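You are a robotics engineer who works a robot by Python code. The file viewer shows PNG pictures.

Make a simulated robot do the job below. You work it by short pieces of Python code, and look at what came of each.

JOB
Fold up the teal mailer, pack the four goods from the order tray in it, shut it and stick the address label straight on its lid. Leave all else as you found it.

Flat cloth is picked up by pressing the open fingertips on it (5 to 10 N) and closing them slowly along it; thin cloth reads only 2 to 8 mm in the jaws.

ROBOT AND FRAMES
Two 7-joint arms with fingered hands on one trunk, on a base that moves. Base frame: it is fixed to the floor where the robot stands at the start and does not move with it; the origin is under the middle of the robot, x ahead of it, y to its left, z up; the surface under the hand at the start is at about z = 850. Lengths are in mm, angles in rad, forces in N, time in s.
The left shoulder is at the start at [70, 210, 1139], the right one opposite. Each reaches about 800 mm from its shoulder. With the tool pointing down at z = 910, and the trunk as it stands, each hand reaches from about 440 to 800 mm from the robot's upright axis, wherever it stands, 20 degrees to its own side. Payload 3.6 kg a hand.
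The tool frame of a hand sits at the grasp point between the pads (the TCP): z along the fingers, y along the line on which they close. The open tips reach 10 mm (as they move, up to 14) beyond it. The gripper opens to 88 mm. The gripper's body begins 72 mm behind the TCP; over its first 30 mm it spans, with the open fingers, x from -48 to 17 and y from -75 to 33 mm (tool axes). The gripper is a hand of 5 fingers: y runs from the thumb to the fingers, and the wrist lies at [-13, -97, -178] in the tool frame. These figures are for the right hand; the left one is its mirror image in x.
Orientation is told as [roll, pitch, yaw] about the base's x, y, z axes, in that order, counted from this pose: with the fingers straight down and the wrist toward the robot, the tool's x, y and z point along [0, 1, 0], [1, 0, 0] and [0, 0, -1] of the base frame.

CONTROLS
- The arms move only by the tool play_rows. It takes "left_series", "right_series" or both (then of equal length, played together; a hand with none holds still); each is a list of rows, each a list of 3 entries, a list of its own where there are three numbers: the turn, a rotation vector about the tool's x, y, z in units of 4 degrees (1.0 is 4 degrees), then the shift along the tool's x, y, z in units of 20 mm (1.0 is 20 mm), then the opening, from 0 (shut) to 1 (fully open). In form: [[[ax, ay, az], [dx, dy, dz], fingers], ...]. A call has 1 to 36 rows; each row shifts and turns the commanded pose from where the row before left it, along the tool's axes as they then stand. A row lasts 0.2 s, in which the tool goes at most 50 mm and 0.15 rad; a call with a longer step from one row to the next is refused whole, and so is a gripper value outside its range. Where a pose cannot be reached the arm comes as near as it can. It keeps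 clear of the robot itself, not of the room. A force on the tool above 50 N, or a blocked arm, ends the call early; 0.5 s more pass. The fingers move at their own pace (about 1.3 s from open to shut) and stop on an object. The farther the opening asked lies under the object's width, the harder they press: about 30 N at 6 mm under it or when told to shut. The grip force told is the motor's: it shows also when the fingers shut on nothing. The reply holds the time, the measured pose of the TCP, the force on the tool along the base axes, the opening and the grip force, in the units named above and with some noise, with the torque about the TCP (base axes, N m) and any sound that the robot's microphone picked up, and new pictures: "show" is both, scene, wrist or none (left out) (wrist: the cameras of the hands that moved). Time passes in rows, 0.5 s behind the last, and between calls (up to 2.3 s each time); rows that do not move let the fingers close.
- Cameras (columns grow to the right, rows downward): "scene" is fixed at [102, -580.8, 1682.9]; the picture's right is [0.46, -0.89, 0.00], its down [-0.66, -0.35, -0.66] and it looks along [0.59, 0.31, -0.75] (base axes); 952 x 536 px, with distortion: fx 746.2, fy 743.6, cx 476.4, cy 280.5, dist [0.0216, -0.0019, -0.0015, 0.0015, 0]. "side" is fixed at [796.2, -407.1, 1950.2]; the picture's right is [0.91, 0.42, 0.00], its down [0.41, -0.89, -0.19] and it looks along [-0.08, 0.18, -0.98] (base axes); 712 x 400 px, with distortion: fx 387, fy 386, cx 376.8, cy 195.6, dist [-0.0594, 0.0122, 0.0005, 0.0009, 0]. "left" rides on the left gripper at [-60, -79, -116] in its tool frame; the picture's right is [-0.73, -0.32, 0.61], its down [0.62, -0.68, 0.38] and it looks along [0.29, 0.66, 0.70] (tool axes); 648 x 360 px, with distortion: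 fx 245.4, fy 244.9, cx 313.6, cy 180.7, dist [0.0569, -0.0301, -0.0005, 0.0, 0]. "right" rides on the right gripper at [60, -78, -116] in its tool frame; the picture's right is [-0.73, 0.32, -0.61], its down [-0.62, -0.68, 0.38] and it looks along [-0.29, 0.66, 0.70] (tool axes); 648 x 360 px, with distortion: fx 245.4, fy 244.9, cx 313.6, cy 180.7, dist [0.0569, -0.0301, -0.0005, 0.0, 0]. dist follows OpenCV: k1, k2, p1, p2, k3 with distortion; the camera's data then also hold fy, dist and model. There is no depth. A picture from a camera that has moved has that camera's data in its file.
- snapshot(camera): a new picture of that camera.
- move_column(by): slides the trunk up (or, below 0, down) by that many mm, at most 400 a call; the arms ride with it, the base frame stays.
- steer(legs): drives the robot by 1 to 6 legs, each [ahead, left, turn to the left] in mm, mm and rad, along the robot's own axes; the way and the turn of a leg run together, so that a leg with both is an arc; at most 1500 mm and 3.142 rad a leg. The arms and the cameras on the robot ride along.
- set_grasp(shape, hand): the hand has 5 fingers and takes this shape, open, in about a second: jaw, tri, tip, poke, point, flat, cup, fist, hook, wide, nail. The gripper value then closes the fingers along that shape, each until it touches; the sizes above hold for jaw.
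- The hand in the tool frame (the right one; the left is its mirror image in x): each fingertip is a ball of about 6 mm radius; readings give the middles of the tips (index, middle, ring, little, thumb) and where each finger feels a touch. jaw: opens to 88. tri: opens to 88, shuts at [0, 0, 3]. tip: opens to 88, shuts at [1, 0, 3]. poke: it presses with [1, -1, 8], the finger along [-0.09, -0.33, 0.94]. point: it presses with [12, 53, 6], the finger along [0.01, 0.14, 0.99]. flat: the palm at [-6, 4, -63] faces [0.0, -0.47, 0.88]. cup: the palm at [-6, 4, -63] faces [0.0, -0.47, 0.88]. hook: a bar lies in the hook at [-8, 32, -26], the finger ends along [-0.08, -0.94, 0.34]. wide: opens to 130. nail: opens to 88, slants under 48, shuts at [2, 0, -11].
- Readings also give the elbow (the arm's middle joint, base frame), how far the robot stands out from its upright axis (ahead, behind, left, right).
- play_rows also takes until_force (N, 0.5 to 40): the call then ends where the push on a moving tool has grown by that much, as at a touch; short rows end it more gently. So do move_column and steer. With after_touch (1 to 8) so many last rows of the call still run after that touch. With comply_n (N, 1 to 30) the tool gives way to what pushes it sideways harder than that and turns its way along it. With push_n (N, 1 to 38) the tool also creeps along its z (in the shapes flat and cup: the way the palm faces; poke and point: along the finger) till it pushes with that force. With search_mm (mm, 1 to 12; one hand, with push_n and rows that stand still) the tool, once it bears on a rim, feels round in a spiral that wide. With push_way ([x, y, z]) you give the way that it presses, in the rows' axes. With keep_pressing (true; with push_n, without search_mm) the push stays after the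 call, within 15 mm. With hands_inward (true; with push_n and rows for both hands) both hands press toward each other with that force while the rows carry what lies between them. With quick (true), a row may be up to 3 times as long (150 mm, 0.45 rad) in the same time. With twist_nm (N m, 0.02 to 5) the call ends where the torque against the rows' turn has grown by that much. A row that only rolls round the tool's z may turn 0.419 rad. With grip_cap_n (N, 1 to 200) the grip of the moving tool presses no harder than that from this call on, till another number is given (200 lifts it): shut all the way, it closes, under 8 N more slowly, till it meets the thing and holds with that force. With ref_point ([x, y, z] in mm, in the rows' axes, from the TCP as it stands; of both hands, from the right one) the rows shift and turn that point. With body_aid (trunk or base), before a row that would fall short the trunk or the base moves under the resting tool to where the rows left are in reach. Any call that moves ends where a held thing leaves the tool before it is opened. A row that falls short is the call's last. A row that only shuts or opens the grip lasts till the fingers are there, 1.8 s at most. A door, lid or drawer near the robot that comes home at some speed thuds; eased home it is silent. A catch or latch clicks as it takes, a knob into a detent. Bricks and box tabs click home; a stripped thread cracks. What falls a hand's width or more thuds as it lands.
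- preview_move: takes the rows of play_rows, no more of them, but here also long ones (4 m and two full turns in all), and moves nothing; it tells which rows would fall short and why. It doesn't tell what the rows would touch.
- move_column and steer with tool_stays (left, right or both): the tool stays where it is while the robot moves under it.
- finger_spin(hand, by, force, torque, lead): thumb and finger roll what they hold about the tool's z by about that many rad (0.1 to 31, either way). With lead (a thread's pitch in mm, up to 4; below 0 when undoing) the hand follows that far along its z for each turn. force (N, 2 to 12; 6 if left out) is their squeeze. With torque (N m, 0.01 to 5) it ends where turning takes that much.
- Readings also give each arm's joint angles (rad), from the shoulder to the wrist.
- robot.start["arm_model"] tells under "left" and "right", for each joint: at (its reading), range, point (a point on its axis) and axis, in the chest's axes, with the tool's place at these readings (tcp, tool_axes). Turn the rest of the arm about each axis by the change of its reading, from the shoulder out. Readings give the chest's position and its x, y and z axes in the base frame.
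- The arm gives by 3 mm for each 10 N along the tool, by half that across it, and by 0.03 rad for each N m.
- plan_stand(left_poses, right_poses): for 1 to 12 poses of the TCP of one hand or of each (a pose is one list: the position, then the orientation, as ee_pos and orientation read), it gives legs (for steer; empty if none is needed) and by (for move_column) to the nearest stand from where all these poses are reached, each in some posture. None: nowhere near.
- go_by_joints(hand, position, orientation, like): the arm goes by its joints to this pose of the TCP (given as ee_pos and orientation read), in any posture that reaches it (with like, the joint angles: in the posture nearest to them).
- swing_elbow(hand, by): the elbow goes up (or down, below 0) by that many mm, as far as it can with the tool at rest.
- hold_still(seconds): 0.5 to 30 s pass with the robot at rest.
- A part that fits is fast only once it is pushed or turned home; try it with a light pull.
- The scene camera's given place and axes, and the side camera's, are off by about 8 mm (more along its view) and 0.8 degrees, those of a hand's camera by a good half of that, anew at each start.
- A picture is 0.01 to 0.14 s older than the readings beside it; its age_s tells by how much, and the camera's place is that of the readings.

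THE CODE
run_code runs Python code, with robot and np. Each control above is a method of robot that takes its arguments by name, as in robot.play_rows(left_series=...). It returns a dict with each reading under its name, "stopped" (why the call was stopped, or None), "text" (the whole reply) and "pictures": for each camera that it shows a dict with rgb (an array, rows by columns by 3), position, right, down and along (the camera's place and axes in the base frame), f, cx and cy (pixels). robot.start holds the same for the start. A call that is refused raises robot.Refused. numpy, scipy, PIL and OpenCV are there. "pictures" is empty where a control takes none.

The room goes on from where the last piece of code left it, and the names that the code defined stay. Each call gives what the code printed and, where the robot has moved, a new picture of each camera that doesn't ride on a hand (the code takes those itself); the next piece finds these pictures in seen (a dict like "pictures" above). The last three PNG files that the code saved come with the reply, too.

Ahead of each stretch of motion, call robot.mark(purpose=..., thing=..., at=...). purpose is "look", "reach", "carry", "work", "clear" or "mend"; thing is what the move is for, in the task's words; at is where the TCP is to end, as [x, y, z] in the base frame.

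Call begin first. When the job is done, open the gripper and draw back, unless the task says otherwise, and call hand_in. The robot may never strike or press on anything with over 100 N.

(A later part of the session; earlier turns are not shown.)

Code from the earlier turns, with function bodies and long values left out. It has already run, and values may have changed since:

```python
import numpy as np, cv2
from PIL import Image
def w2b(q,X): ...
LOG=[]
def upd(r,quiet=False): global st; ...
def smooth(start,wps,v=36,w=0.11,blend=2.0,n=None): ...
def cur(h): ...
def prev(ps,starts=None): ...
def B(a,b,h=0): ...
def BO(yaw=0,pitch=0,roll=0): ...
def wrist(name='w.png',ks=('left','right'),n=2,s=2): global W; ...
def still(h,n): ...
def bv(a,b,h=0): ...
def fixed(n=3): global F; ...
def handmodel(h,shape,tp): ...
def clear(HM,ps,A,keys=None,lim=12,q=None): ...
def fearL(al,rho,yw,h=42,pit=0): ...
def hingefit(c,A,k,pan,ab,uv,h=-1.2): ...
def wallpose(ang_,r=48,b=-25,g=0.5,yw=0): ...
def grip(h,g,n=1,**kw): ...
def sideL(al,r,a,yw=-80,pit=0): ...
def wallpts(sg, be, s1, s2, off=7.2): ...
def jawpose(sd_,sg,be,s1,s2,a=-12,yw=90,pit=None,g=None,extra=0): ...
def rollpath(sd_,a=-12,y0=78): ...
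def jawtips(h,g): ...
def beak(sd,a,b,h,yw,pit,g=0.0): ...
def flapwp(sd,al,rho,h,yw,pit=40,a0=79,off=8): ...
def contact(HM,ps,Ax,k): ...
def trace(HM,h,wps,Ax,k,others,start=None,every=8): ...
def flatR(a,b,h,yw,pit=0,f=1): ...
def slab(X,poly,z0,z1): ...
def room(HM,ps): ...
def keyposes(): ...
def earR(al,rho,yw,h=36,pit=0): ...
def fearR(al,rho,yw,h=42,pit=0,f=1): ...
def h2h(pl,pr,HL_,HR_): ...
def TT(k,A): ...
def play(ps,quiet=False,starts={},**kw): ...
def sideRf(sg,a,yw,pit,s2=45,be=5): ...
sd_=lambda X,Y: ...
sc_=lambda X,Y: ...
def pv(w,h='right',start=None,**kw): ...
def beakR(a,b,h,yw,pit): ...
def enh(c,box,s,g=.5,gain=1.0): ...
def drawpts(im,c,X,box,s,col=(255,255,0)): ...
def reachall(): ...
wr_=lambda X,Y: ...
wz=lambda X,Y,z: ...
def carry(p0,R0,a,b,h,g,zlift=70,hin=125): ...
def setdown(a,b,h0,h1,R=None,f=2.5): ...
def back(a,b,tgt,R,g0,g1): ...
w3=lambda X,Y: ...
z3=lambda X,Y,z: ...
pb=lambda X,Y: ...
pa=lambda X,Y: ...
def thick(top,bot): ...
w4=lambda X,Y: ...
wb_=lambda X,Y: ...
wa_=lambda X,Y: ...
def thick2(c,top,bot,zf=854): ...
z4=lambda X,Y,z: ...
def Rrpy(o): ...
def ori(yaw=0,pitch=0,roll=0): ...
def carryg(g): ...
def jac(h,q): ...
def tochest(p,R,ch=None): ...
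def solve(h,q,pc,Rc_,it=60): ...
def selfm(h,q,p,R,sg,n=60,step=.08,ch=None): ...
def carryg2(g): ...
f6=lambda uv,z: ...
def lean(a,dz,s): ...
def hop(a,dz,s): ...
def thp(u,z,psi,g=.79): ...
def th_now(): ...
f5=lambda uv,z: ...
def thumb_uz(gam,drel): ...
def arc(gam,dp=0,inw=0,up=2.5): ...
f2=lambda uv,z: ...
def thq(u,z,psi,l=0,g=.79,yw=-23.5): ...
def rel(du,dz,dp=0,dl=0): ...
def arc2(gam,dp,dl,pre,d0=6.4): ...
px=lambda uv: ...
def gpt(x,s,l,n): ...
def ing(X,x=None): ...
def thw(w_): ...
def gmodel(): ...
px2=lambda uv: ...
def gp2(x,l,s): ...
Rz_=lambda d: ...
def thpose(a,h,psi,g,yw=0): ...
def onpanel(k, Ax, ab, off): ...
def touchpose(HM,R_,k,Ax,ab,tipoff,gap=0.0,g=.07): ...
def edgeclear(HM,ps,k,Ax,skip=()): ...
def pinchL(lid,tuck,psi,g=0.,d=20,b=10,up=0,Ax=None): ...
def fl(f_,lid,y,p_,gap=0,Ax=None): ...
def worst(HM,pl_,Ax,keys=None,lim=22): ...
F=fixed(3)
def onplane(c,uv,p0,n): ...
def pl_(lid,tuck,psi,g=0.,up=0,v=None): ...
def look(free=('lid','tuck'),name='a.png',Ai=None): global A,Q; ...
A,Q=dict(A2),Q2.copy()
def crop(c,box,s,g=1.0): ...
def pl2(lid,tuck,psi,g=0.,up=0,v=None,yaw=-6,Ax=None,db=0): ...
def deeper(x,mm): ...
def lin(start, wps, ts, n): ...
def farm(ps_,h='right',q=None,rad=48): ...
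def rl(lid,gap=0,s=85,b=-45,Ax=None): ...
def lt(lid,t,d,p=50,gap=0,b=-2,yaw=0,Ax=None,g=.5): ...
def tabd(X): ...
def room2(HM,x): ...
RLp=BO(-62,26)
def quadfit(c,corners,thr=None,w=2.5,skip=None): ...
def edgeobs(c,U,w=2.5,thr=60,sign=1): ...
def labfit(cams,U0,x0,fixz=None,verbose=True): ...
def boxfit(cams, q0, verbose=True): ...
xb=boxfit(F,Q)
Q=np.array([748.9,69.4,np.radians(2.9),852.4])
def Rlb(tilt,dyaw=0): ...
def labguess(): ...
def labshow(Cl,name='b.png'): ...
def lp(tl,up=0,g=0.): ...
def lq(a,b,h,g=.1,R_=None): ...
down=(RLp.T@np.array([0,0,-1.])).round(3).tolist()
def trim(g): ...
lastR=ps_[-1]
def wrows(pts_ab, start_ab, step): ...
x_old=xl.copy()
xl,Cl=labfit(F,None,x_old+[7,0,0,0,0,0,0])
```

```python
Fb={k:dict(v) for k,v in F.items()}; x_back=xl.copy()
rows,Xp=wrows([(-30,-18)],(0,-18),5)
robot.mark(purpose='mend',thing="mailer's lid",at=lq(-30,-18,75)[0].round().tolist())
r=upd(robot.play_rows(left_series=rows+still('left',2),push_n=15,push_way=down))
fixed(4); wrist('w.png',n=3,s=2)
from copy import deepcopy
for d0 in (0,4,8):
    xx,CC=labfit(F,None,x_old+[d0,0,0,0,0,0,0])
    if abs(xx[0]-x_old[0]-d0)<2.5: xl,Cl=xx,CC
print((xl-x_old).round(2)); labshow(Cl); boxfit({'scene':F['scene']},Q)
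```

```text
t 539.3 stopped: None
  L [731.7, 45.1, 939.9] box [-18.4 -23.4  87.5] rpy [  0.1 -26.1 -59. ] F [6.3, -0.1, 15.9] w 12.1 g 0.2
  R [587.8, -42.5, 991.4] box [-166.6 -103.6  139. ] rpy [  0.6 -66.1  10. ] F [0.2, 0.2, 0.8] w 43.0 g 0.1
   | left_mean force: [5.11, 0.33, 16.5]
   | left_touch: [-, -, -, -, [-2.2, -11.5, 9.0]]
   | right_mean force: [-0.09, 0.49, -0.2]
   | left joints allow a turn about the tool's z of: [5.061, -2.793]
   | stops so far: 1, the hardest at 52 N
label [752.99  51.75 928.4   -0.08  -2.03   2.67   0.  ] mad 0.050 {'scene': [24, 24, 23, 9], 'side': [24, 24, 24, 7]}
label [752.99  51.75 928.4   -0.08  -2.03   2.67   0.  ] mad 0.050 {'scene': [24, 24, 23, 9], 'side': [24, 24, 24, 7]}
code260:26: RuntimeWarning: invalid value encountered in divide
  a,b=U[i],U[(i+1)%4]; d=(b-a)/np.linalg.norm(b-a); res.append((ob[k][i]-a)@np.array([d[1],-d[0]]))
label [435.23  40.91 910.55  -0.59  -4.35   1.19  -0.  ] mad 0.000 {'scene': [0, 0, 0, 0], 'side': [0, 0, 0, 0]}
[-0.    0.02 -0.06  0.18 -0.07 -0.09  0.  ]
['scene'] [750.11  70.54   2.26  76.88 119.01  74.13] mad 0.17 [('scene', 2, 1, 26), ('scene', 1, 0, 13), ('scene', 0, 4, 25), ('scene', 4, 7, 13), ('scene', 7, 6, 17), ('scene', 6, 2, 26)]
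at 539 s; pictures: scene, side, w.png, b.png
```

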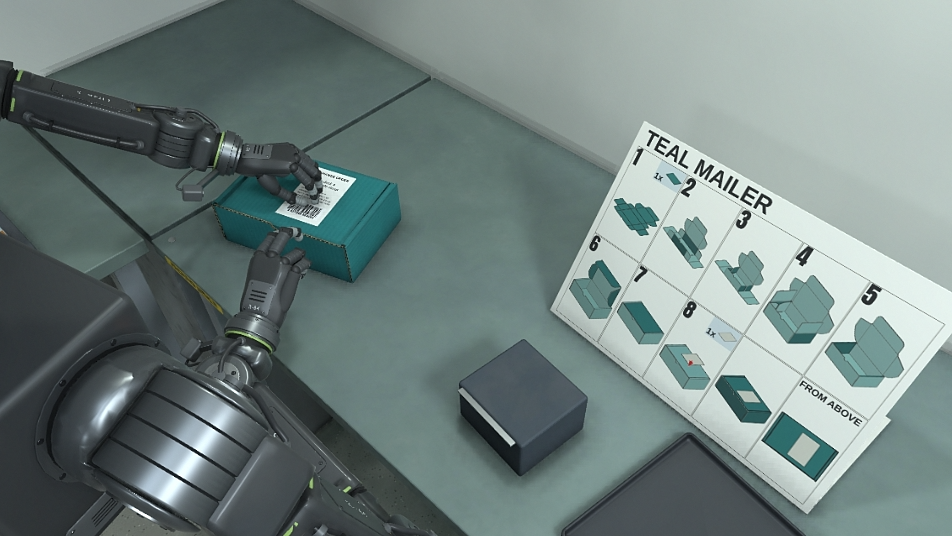

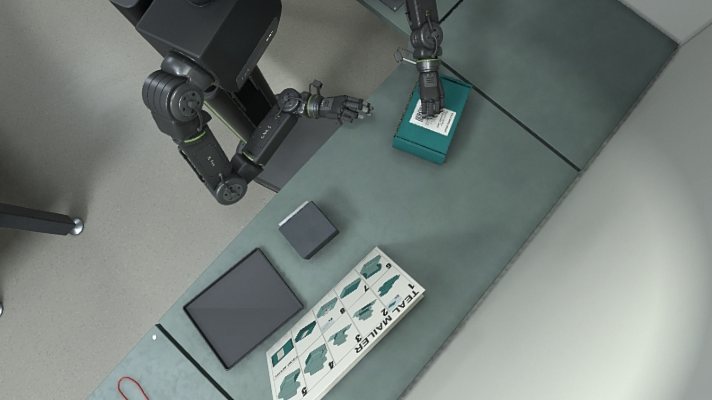

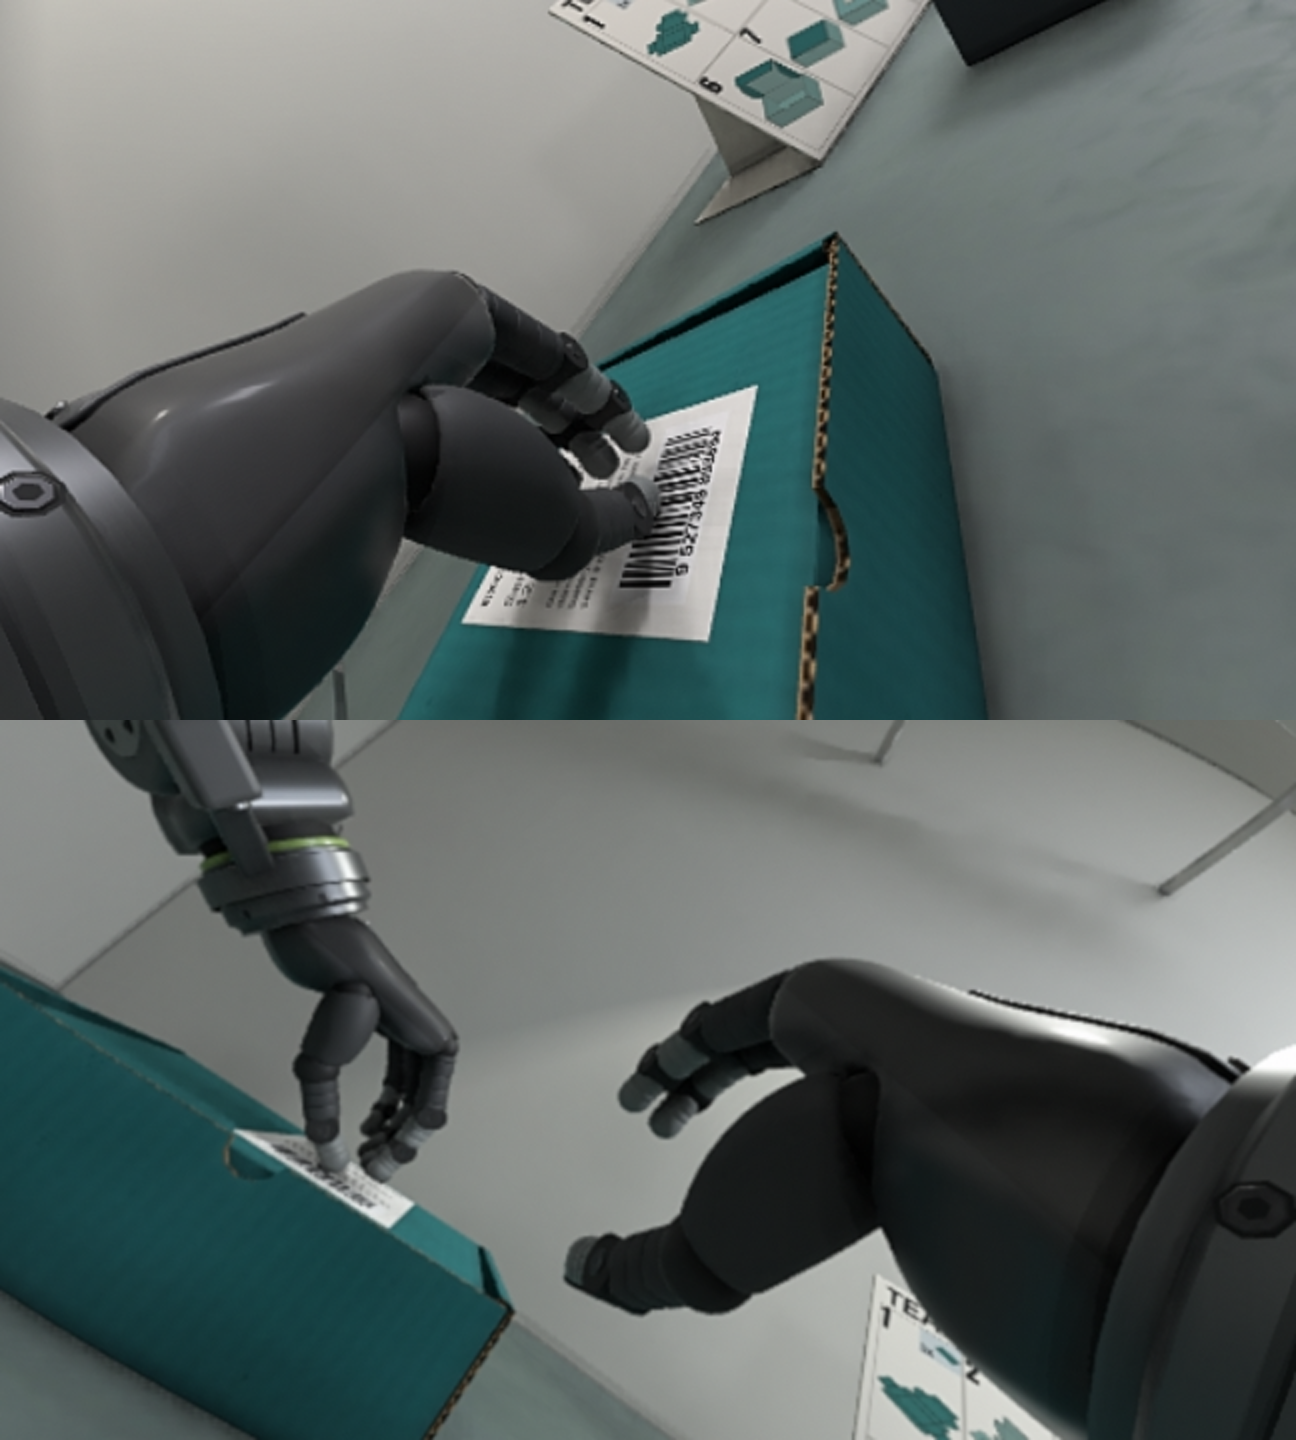

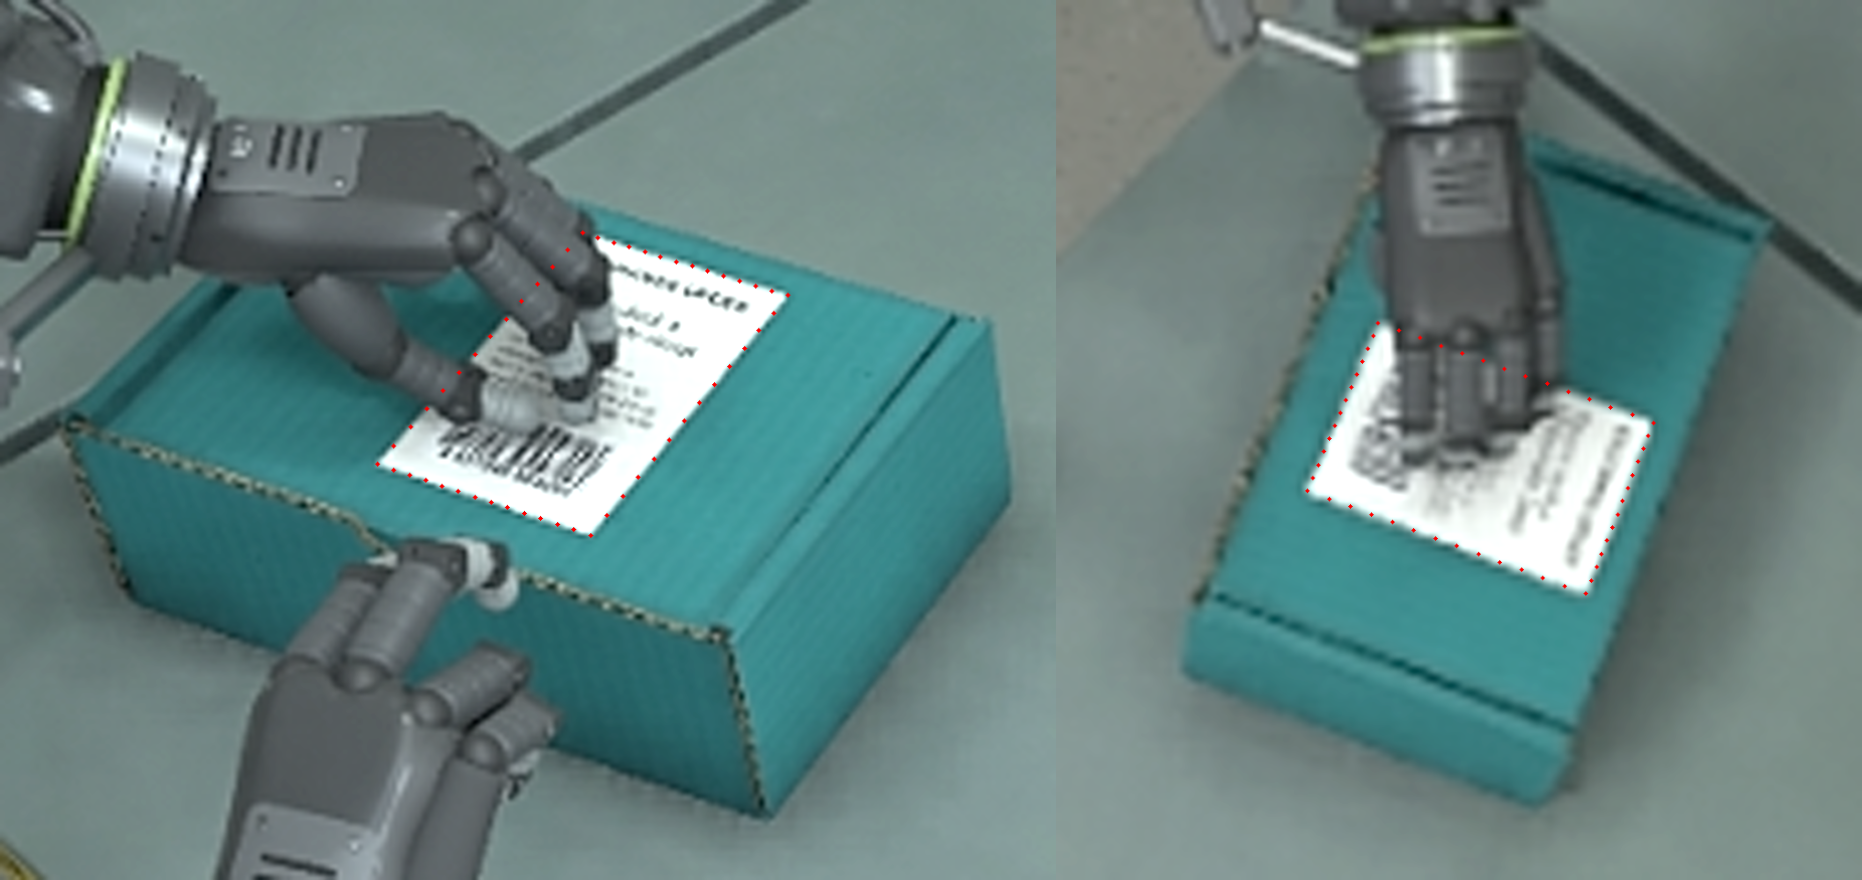

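```python
HEARD=[]
def avg(cam,n=6):
    ims=[];c=None
    for i in range(n):
        r=robot.snapshot(camera=cam); c=r['pictures'][cam]; ims.append(c['rgb'].astype('f4'))
        if r.get('heard'): HEARD.append((r.get('time_s'),r['heard'])); print('snapshot heard',r['heard'])
    c=dict(c); c['rgb']=np.clip(np.mean(ims,0)+.5,0,255).astype('u1'); return c
sL=(cur('left')[0]+bv(-2,0,-4),RLp,.1)
Lw=[(sL[0]+[0,0,14],RLp,.1,7),(sL[0]+bv(4,14,38),RLp,.1,18),(np.array([756.2,174.9,987.2]),RLp,.1)]
pL_=smooth(sL,Lw,v=28,w=.09)
robot.mark(purpose='clear',thing='teal mailer',at=Lw[-1][0].round().tolist())
r=play({'left':pL_},starts={'left':sL}); lastL=Lw[-1]
fixed(4); wrist('w.png',n=3,s=2)
xl,Cl=labfit(F,None,x_old); print((xl-x_old).round(2)); labshow(Cl); xb2=boxfit(F,Q); print(xb)
```

```text
t 541.8 stopped: None
  L [755.9, 175.4, 983.9] box [ 12.4 105.5 131.5] rpy [ -0.6 -26.  -59. ] F [-0.4, 0.3, -1.1] w 10.1 g 0.1
  R [588.1, -42.2, 991.4] box [-166.2 -103.3  139. ] rpy [  0.6 -66.1  10. ] F [0.1, -1.2, -0.2] w 43.0 g 0.0
   | left joints allow a turn about the tool's z of: [1.047, -3.665]
   | stops so far: 1, the hardest at 52 N
label [753.04  51.73 928.51  -0.06  -1.61   2.69   0.02] mad 0.041 {'scene': [24, 24, 24, 24], 'side': [24, 24, 24, 22]}
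[ 0.05  0.01  0.05  0.2   0.34 -0.07  0.01]
['scene', 'side'] [749.11  69.86   2.91  75.83 118.72  75.55] mad 0.25 [('scene', 2, 1, 26), ('scene', 1, 0, 12), ('scene', 0, 4, 25), ('scene', 4, 7, 26), ('scene', 7, 6, 26), ('scene', 6, 2, 26), ('side', 7, 6, 26), ('side', 2, 1, 26), ('side', 5, 4, 26), ('side', 4, 7, 26)]
[748.788  69.611   2.897  76.006 118.492  75.764]
at 542 s; pictures: scene, side, w.png, b.png
```

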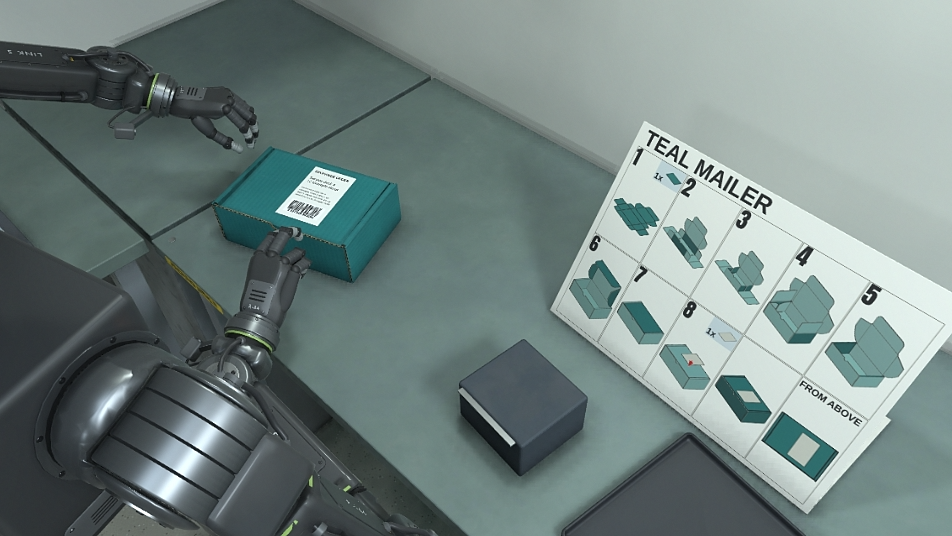

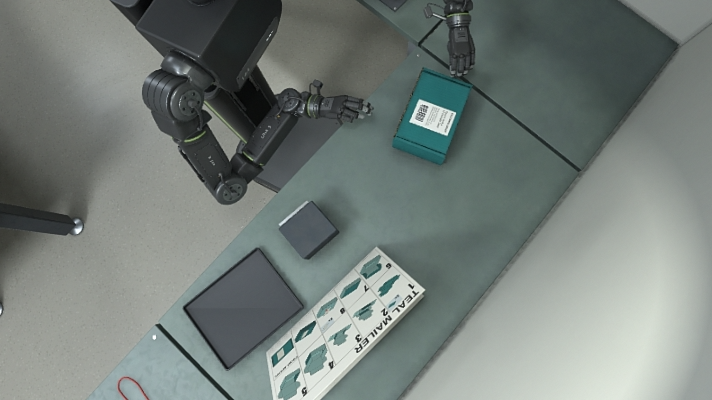

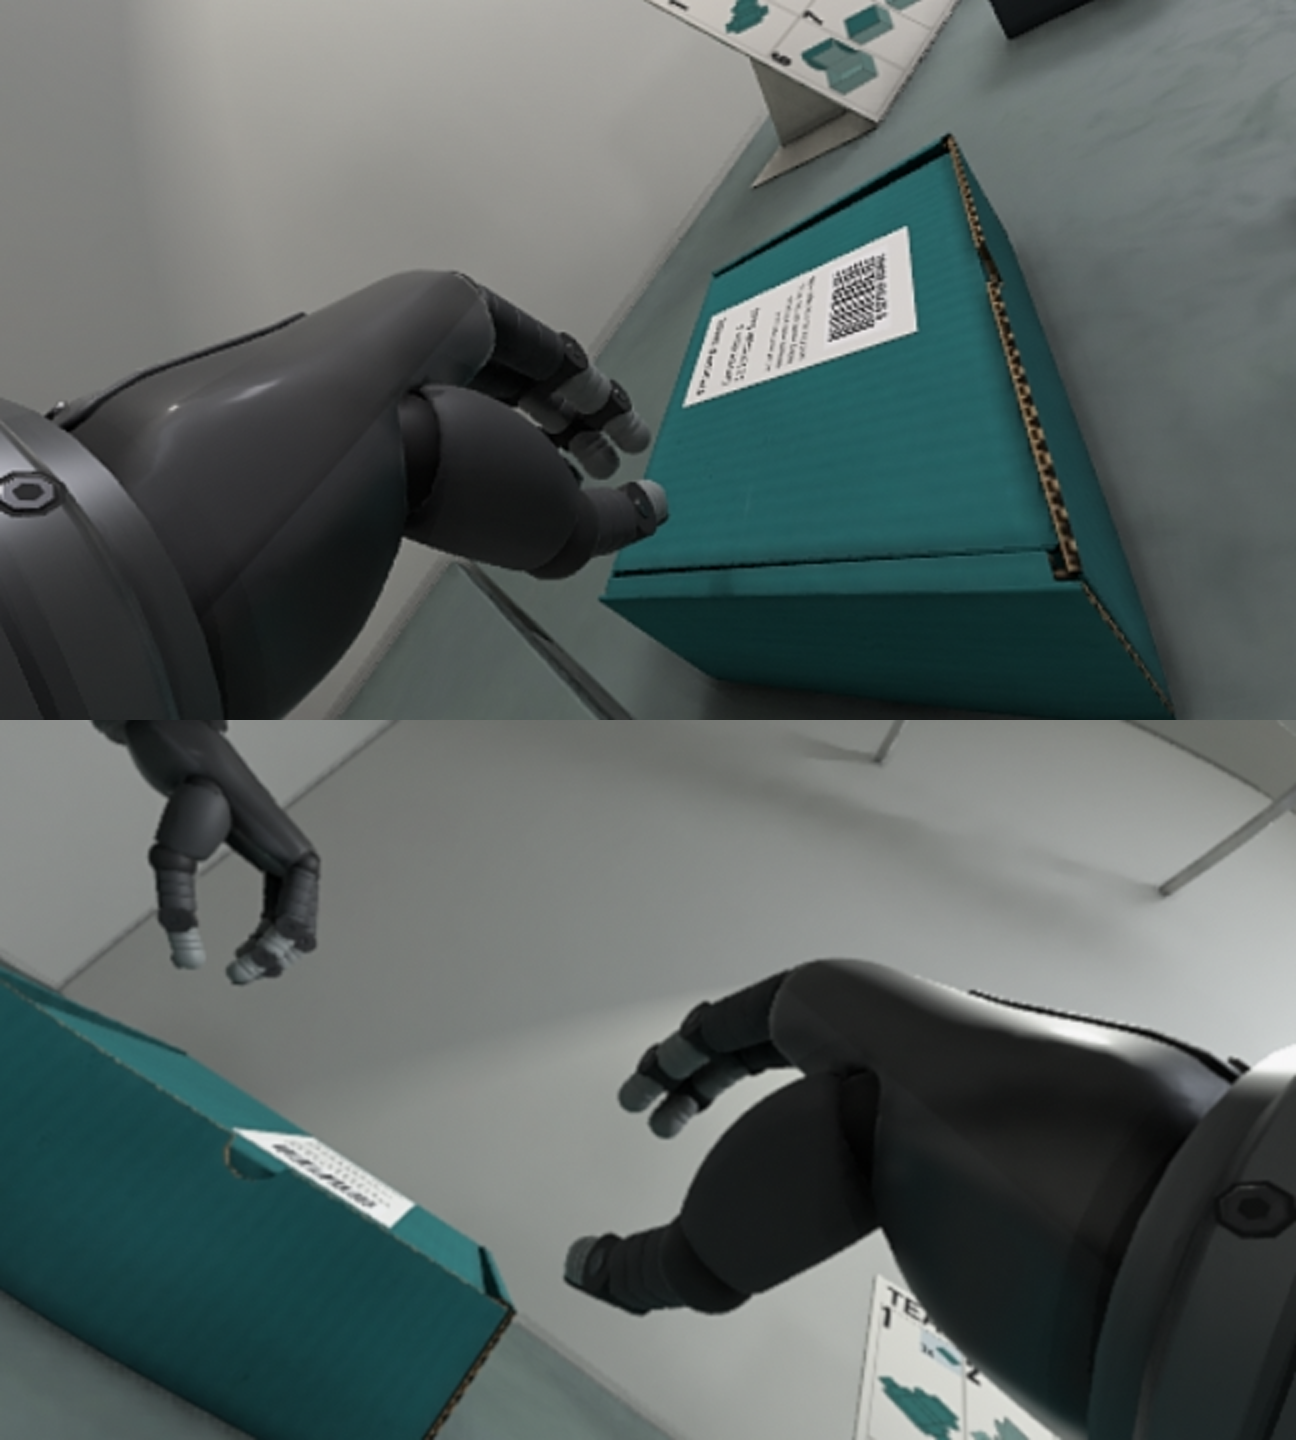

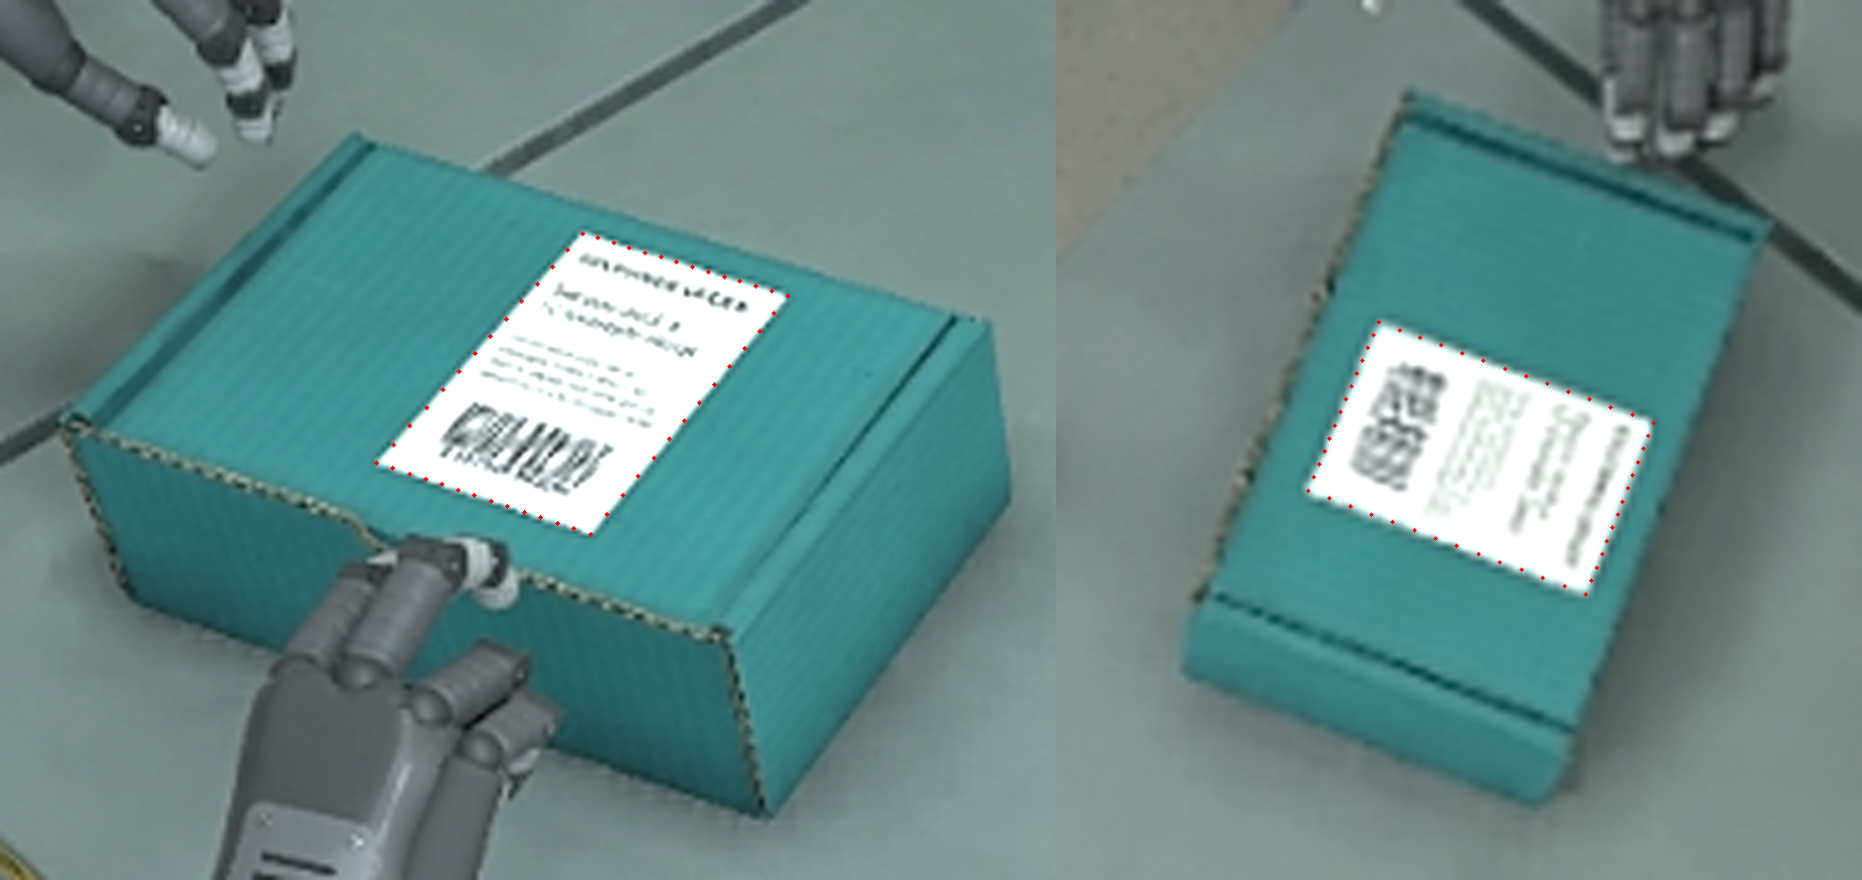

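```python
sL=(cur('left')[0],RLp,.1)
Lw=[(B(-8,150,165),BO(-54,32),.6),(B(-45,205,195),BO(-44,40),1.)]
Rw=[(lastR[0]+[-15,-50,5],lastR[1],1.)]
pL_=smooth(sL,Lw,v=24,w=.09); pR_=smooth(lastR,Rw,n=len(pL_))
ps={'left':pL_,'right':pR_}
r=prev(ps,{'left':sL,'right':lastR})
print([clear(handmodel('left','jaw',jawtips('left',x[2])),x,A,lim=60) for x in pL_[::2]])
robot.mark(purpose='clear',thing='teal mailer',at=Lw[-1][0].round().tolist())
r=play(ps,starts={'left':sL,'right':lastR})
fixed(5)
xl,Cl=labfit(F,None,x_old); xb3=boxfit(F,Q); print('label vs box: turn %.2f deg'%(xl[5]-xb3[2]),'corners in box frame',w2b(Q,Cl).round(1).tolist())
S_=robot.start['pictures']
Image.fromarray(np.vstack([np.hstack([S_['scene']['rgb'],F['scene']['rgb']]),np.hstack([cv2.resize(S_['side']['rgb'],(952,535)),cv2.resize(F['side']['rgb'],(952,535))])])).save('a.png')
Image.fromarray(crop(F['scene'],(200,130,410,295),6,.85)).save('b.png')
```

```text
preview: every row is in reach
left fingertips at the last pose, as now bent (base frame): [[697.0, 261.0, 1051.0], [706.0, 272.0, 1051.0], [714.0, 283.0, 1054.0], [719.0, 296.0, 1062.0], [688.0, 275.0, 1038.0]]
right fingertips at the last pose, as now bent (base frame): [[586.0, -83.0, 1019.0], [589.0, -98.0, 1019.0], [534.0, -121.0, 1008.0], [530.0, -131.0, 1009.0], [565.0, -94.0, 968.0]]
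[{'lid': ('thumb', 48.0), 'feL': ('thumb', 58.5), 'beL': ('thumb', 54.0), 'sideL': ('thumb', 44.4), 'topL': ('thumb', 44.4), 'inL': ('thumb', 45.1), 'flL': ('thumb', 48.0)}, {}, {}, {}]
t 544.0 stopped: None
  L [692.9, 270.5, 1047.6] box [-45.8 203.7 195.2] rpy [ -0.3 -39.5 -40.5] F [-0.5, -1.0, -0.2] w 81.9 g 0.0
  R [574.9, -92.7, 995.5] box [-182.  -153.1  143.1] rpy [  0.6 -66.   10.3] F [-0.8, -0.1, 0.4] w 84.9 g 0.1
   | left joints allow a turn about the tool's z of: [5.76, -0.349]
   | right joints allow a turn about the tool's z of: [1.396, -1.396]
   | stops so far: 1, the hardest at 52 N
label [753.03  51.73 928.52  -0.07  -1.61   2.69   0.02] mad 0.042 {'scene': [24, 24, 24, 24], 'side': [24, 24, 24, 21]}
['scene', 'side'] [749.07  69.74   3.08  75.89 118.59  75.45] mad 0.25 [('scene', 2, 1, 26), ('scene', 1, 0, 17), ('scene', 0, 4, 25), ('scene', 4, 7, 26), ('scene', 7, 6, 26), ('scene', 6, 2, 26), ('side', 7, 6, 26), ('side', 2, 1, 26), ('side', 5, 4, 26), ('side', 4, 7, 26)]
label vs box: turn -0.39 deg corners in box frame [[-53.6, 20.4, 74.5], [-53.9, -55.7, 74.6], [60.1, -56.1, 77.8], [60.4, 20.0, 77.7]]
at 544 s; pictures: scene, side, a.png, b.png
```

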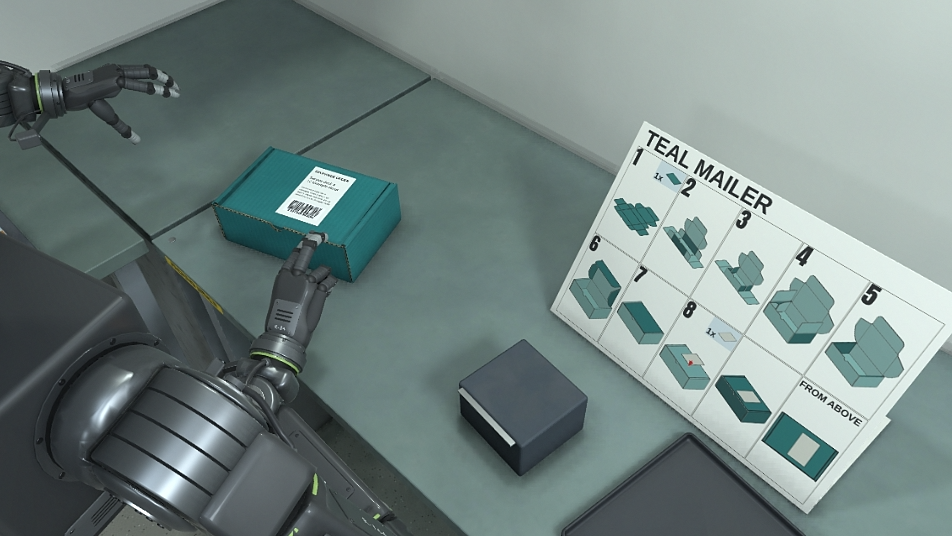

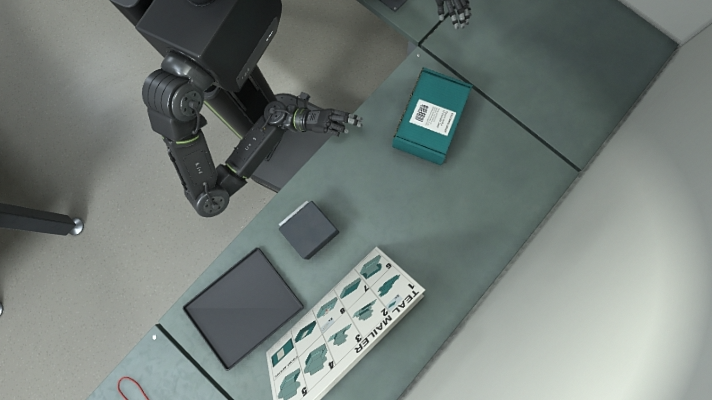

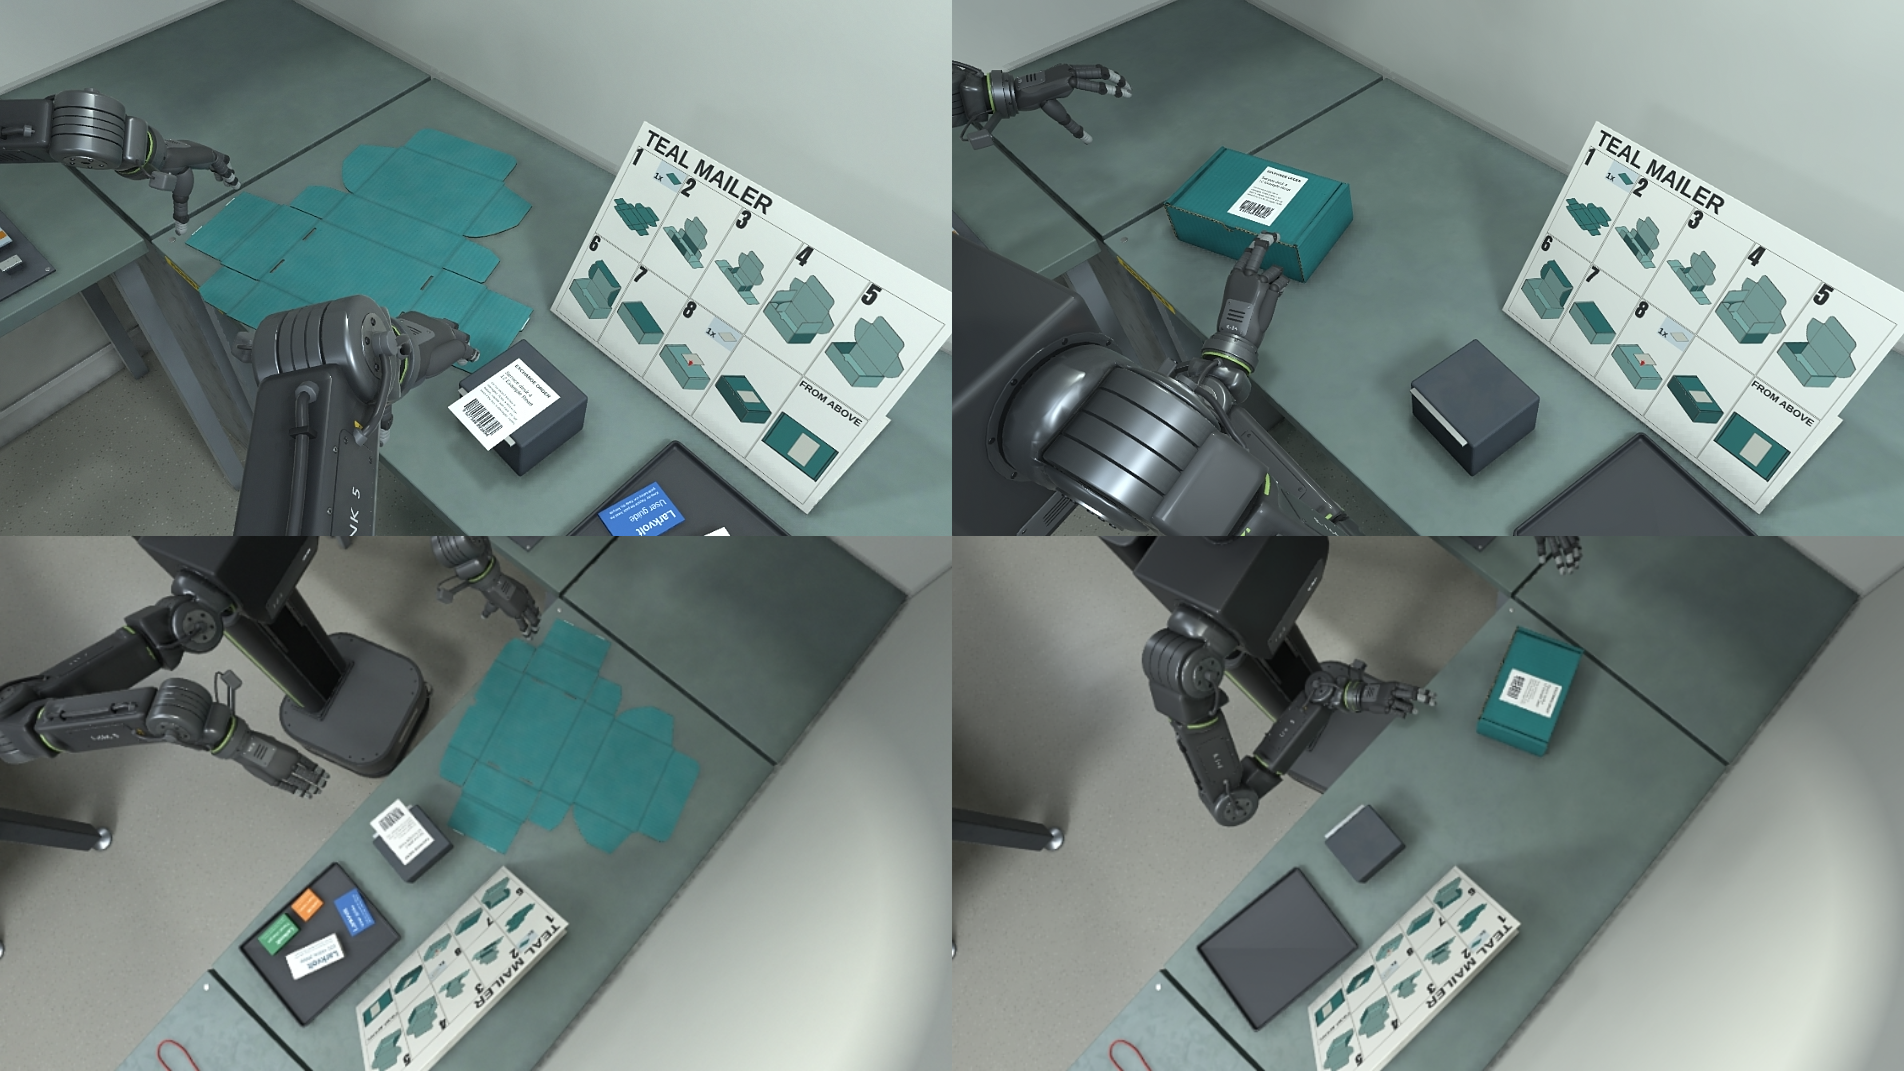

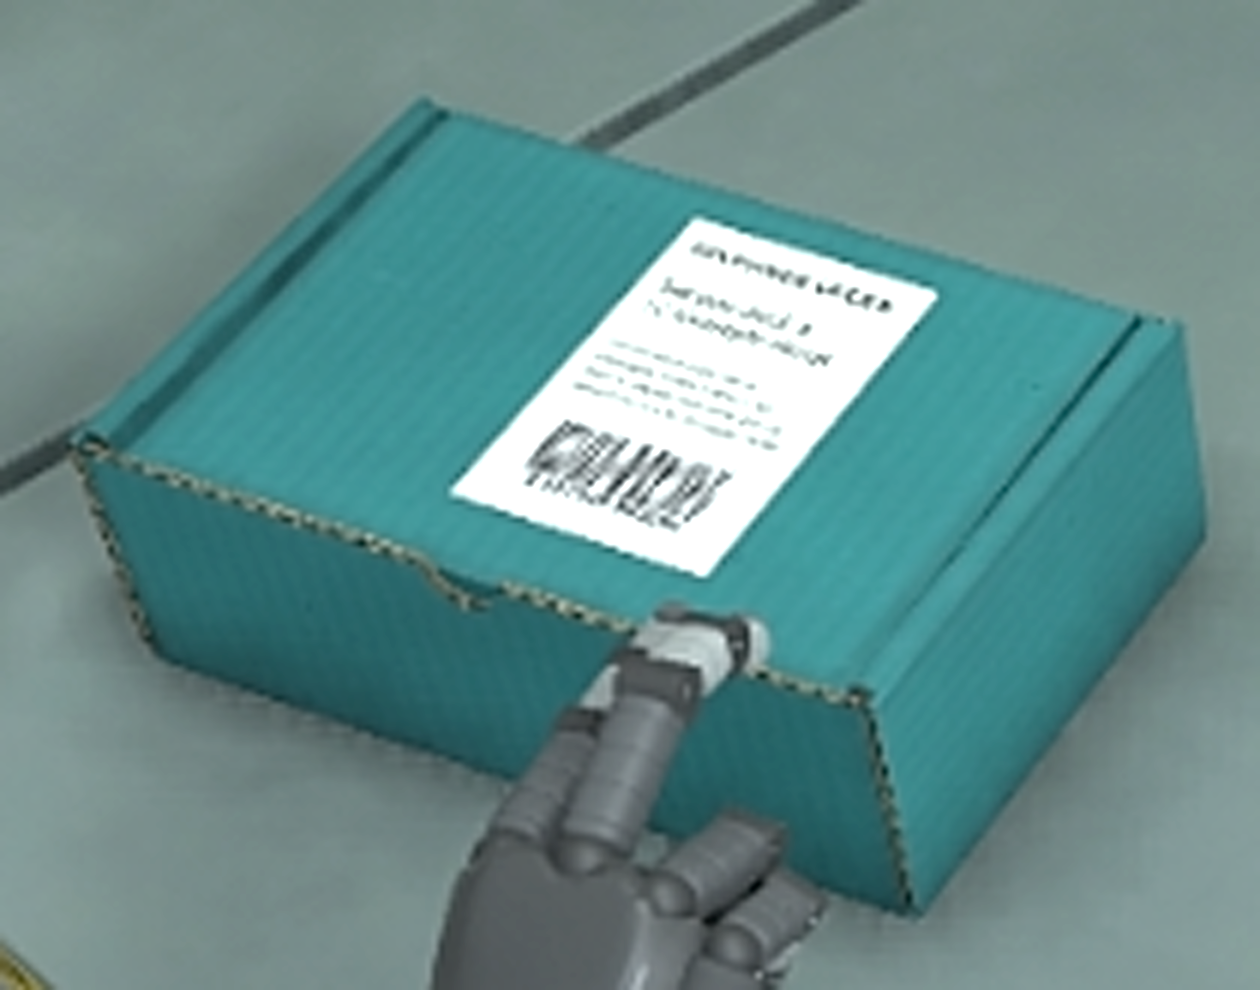

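Request:
hand_in()

```text
Handed in.
```

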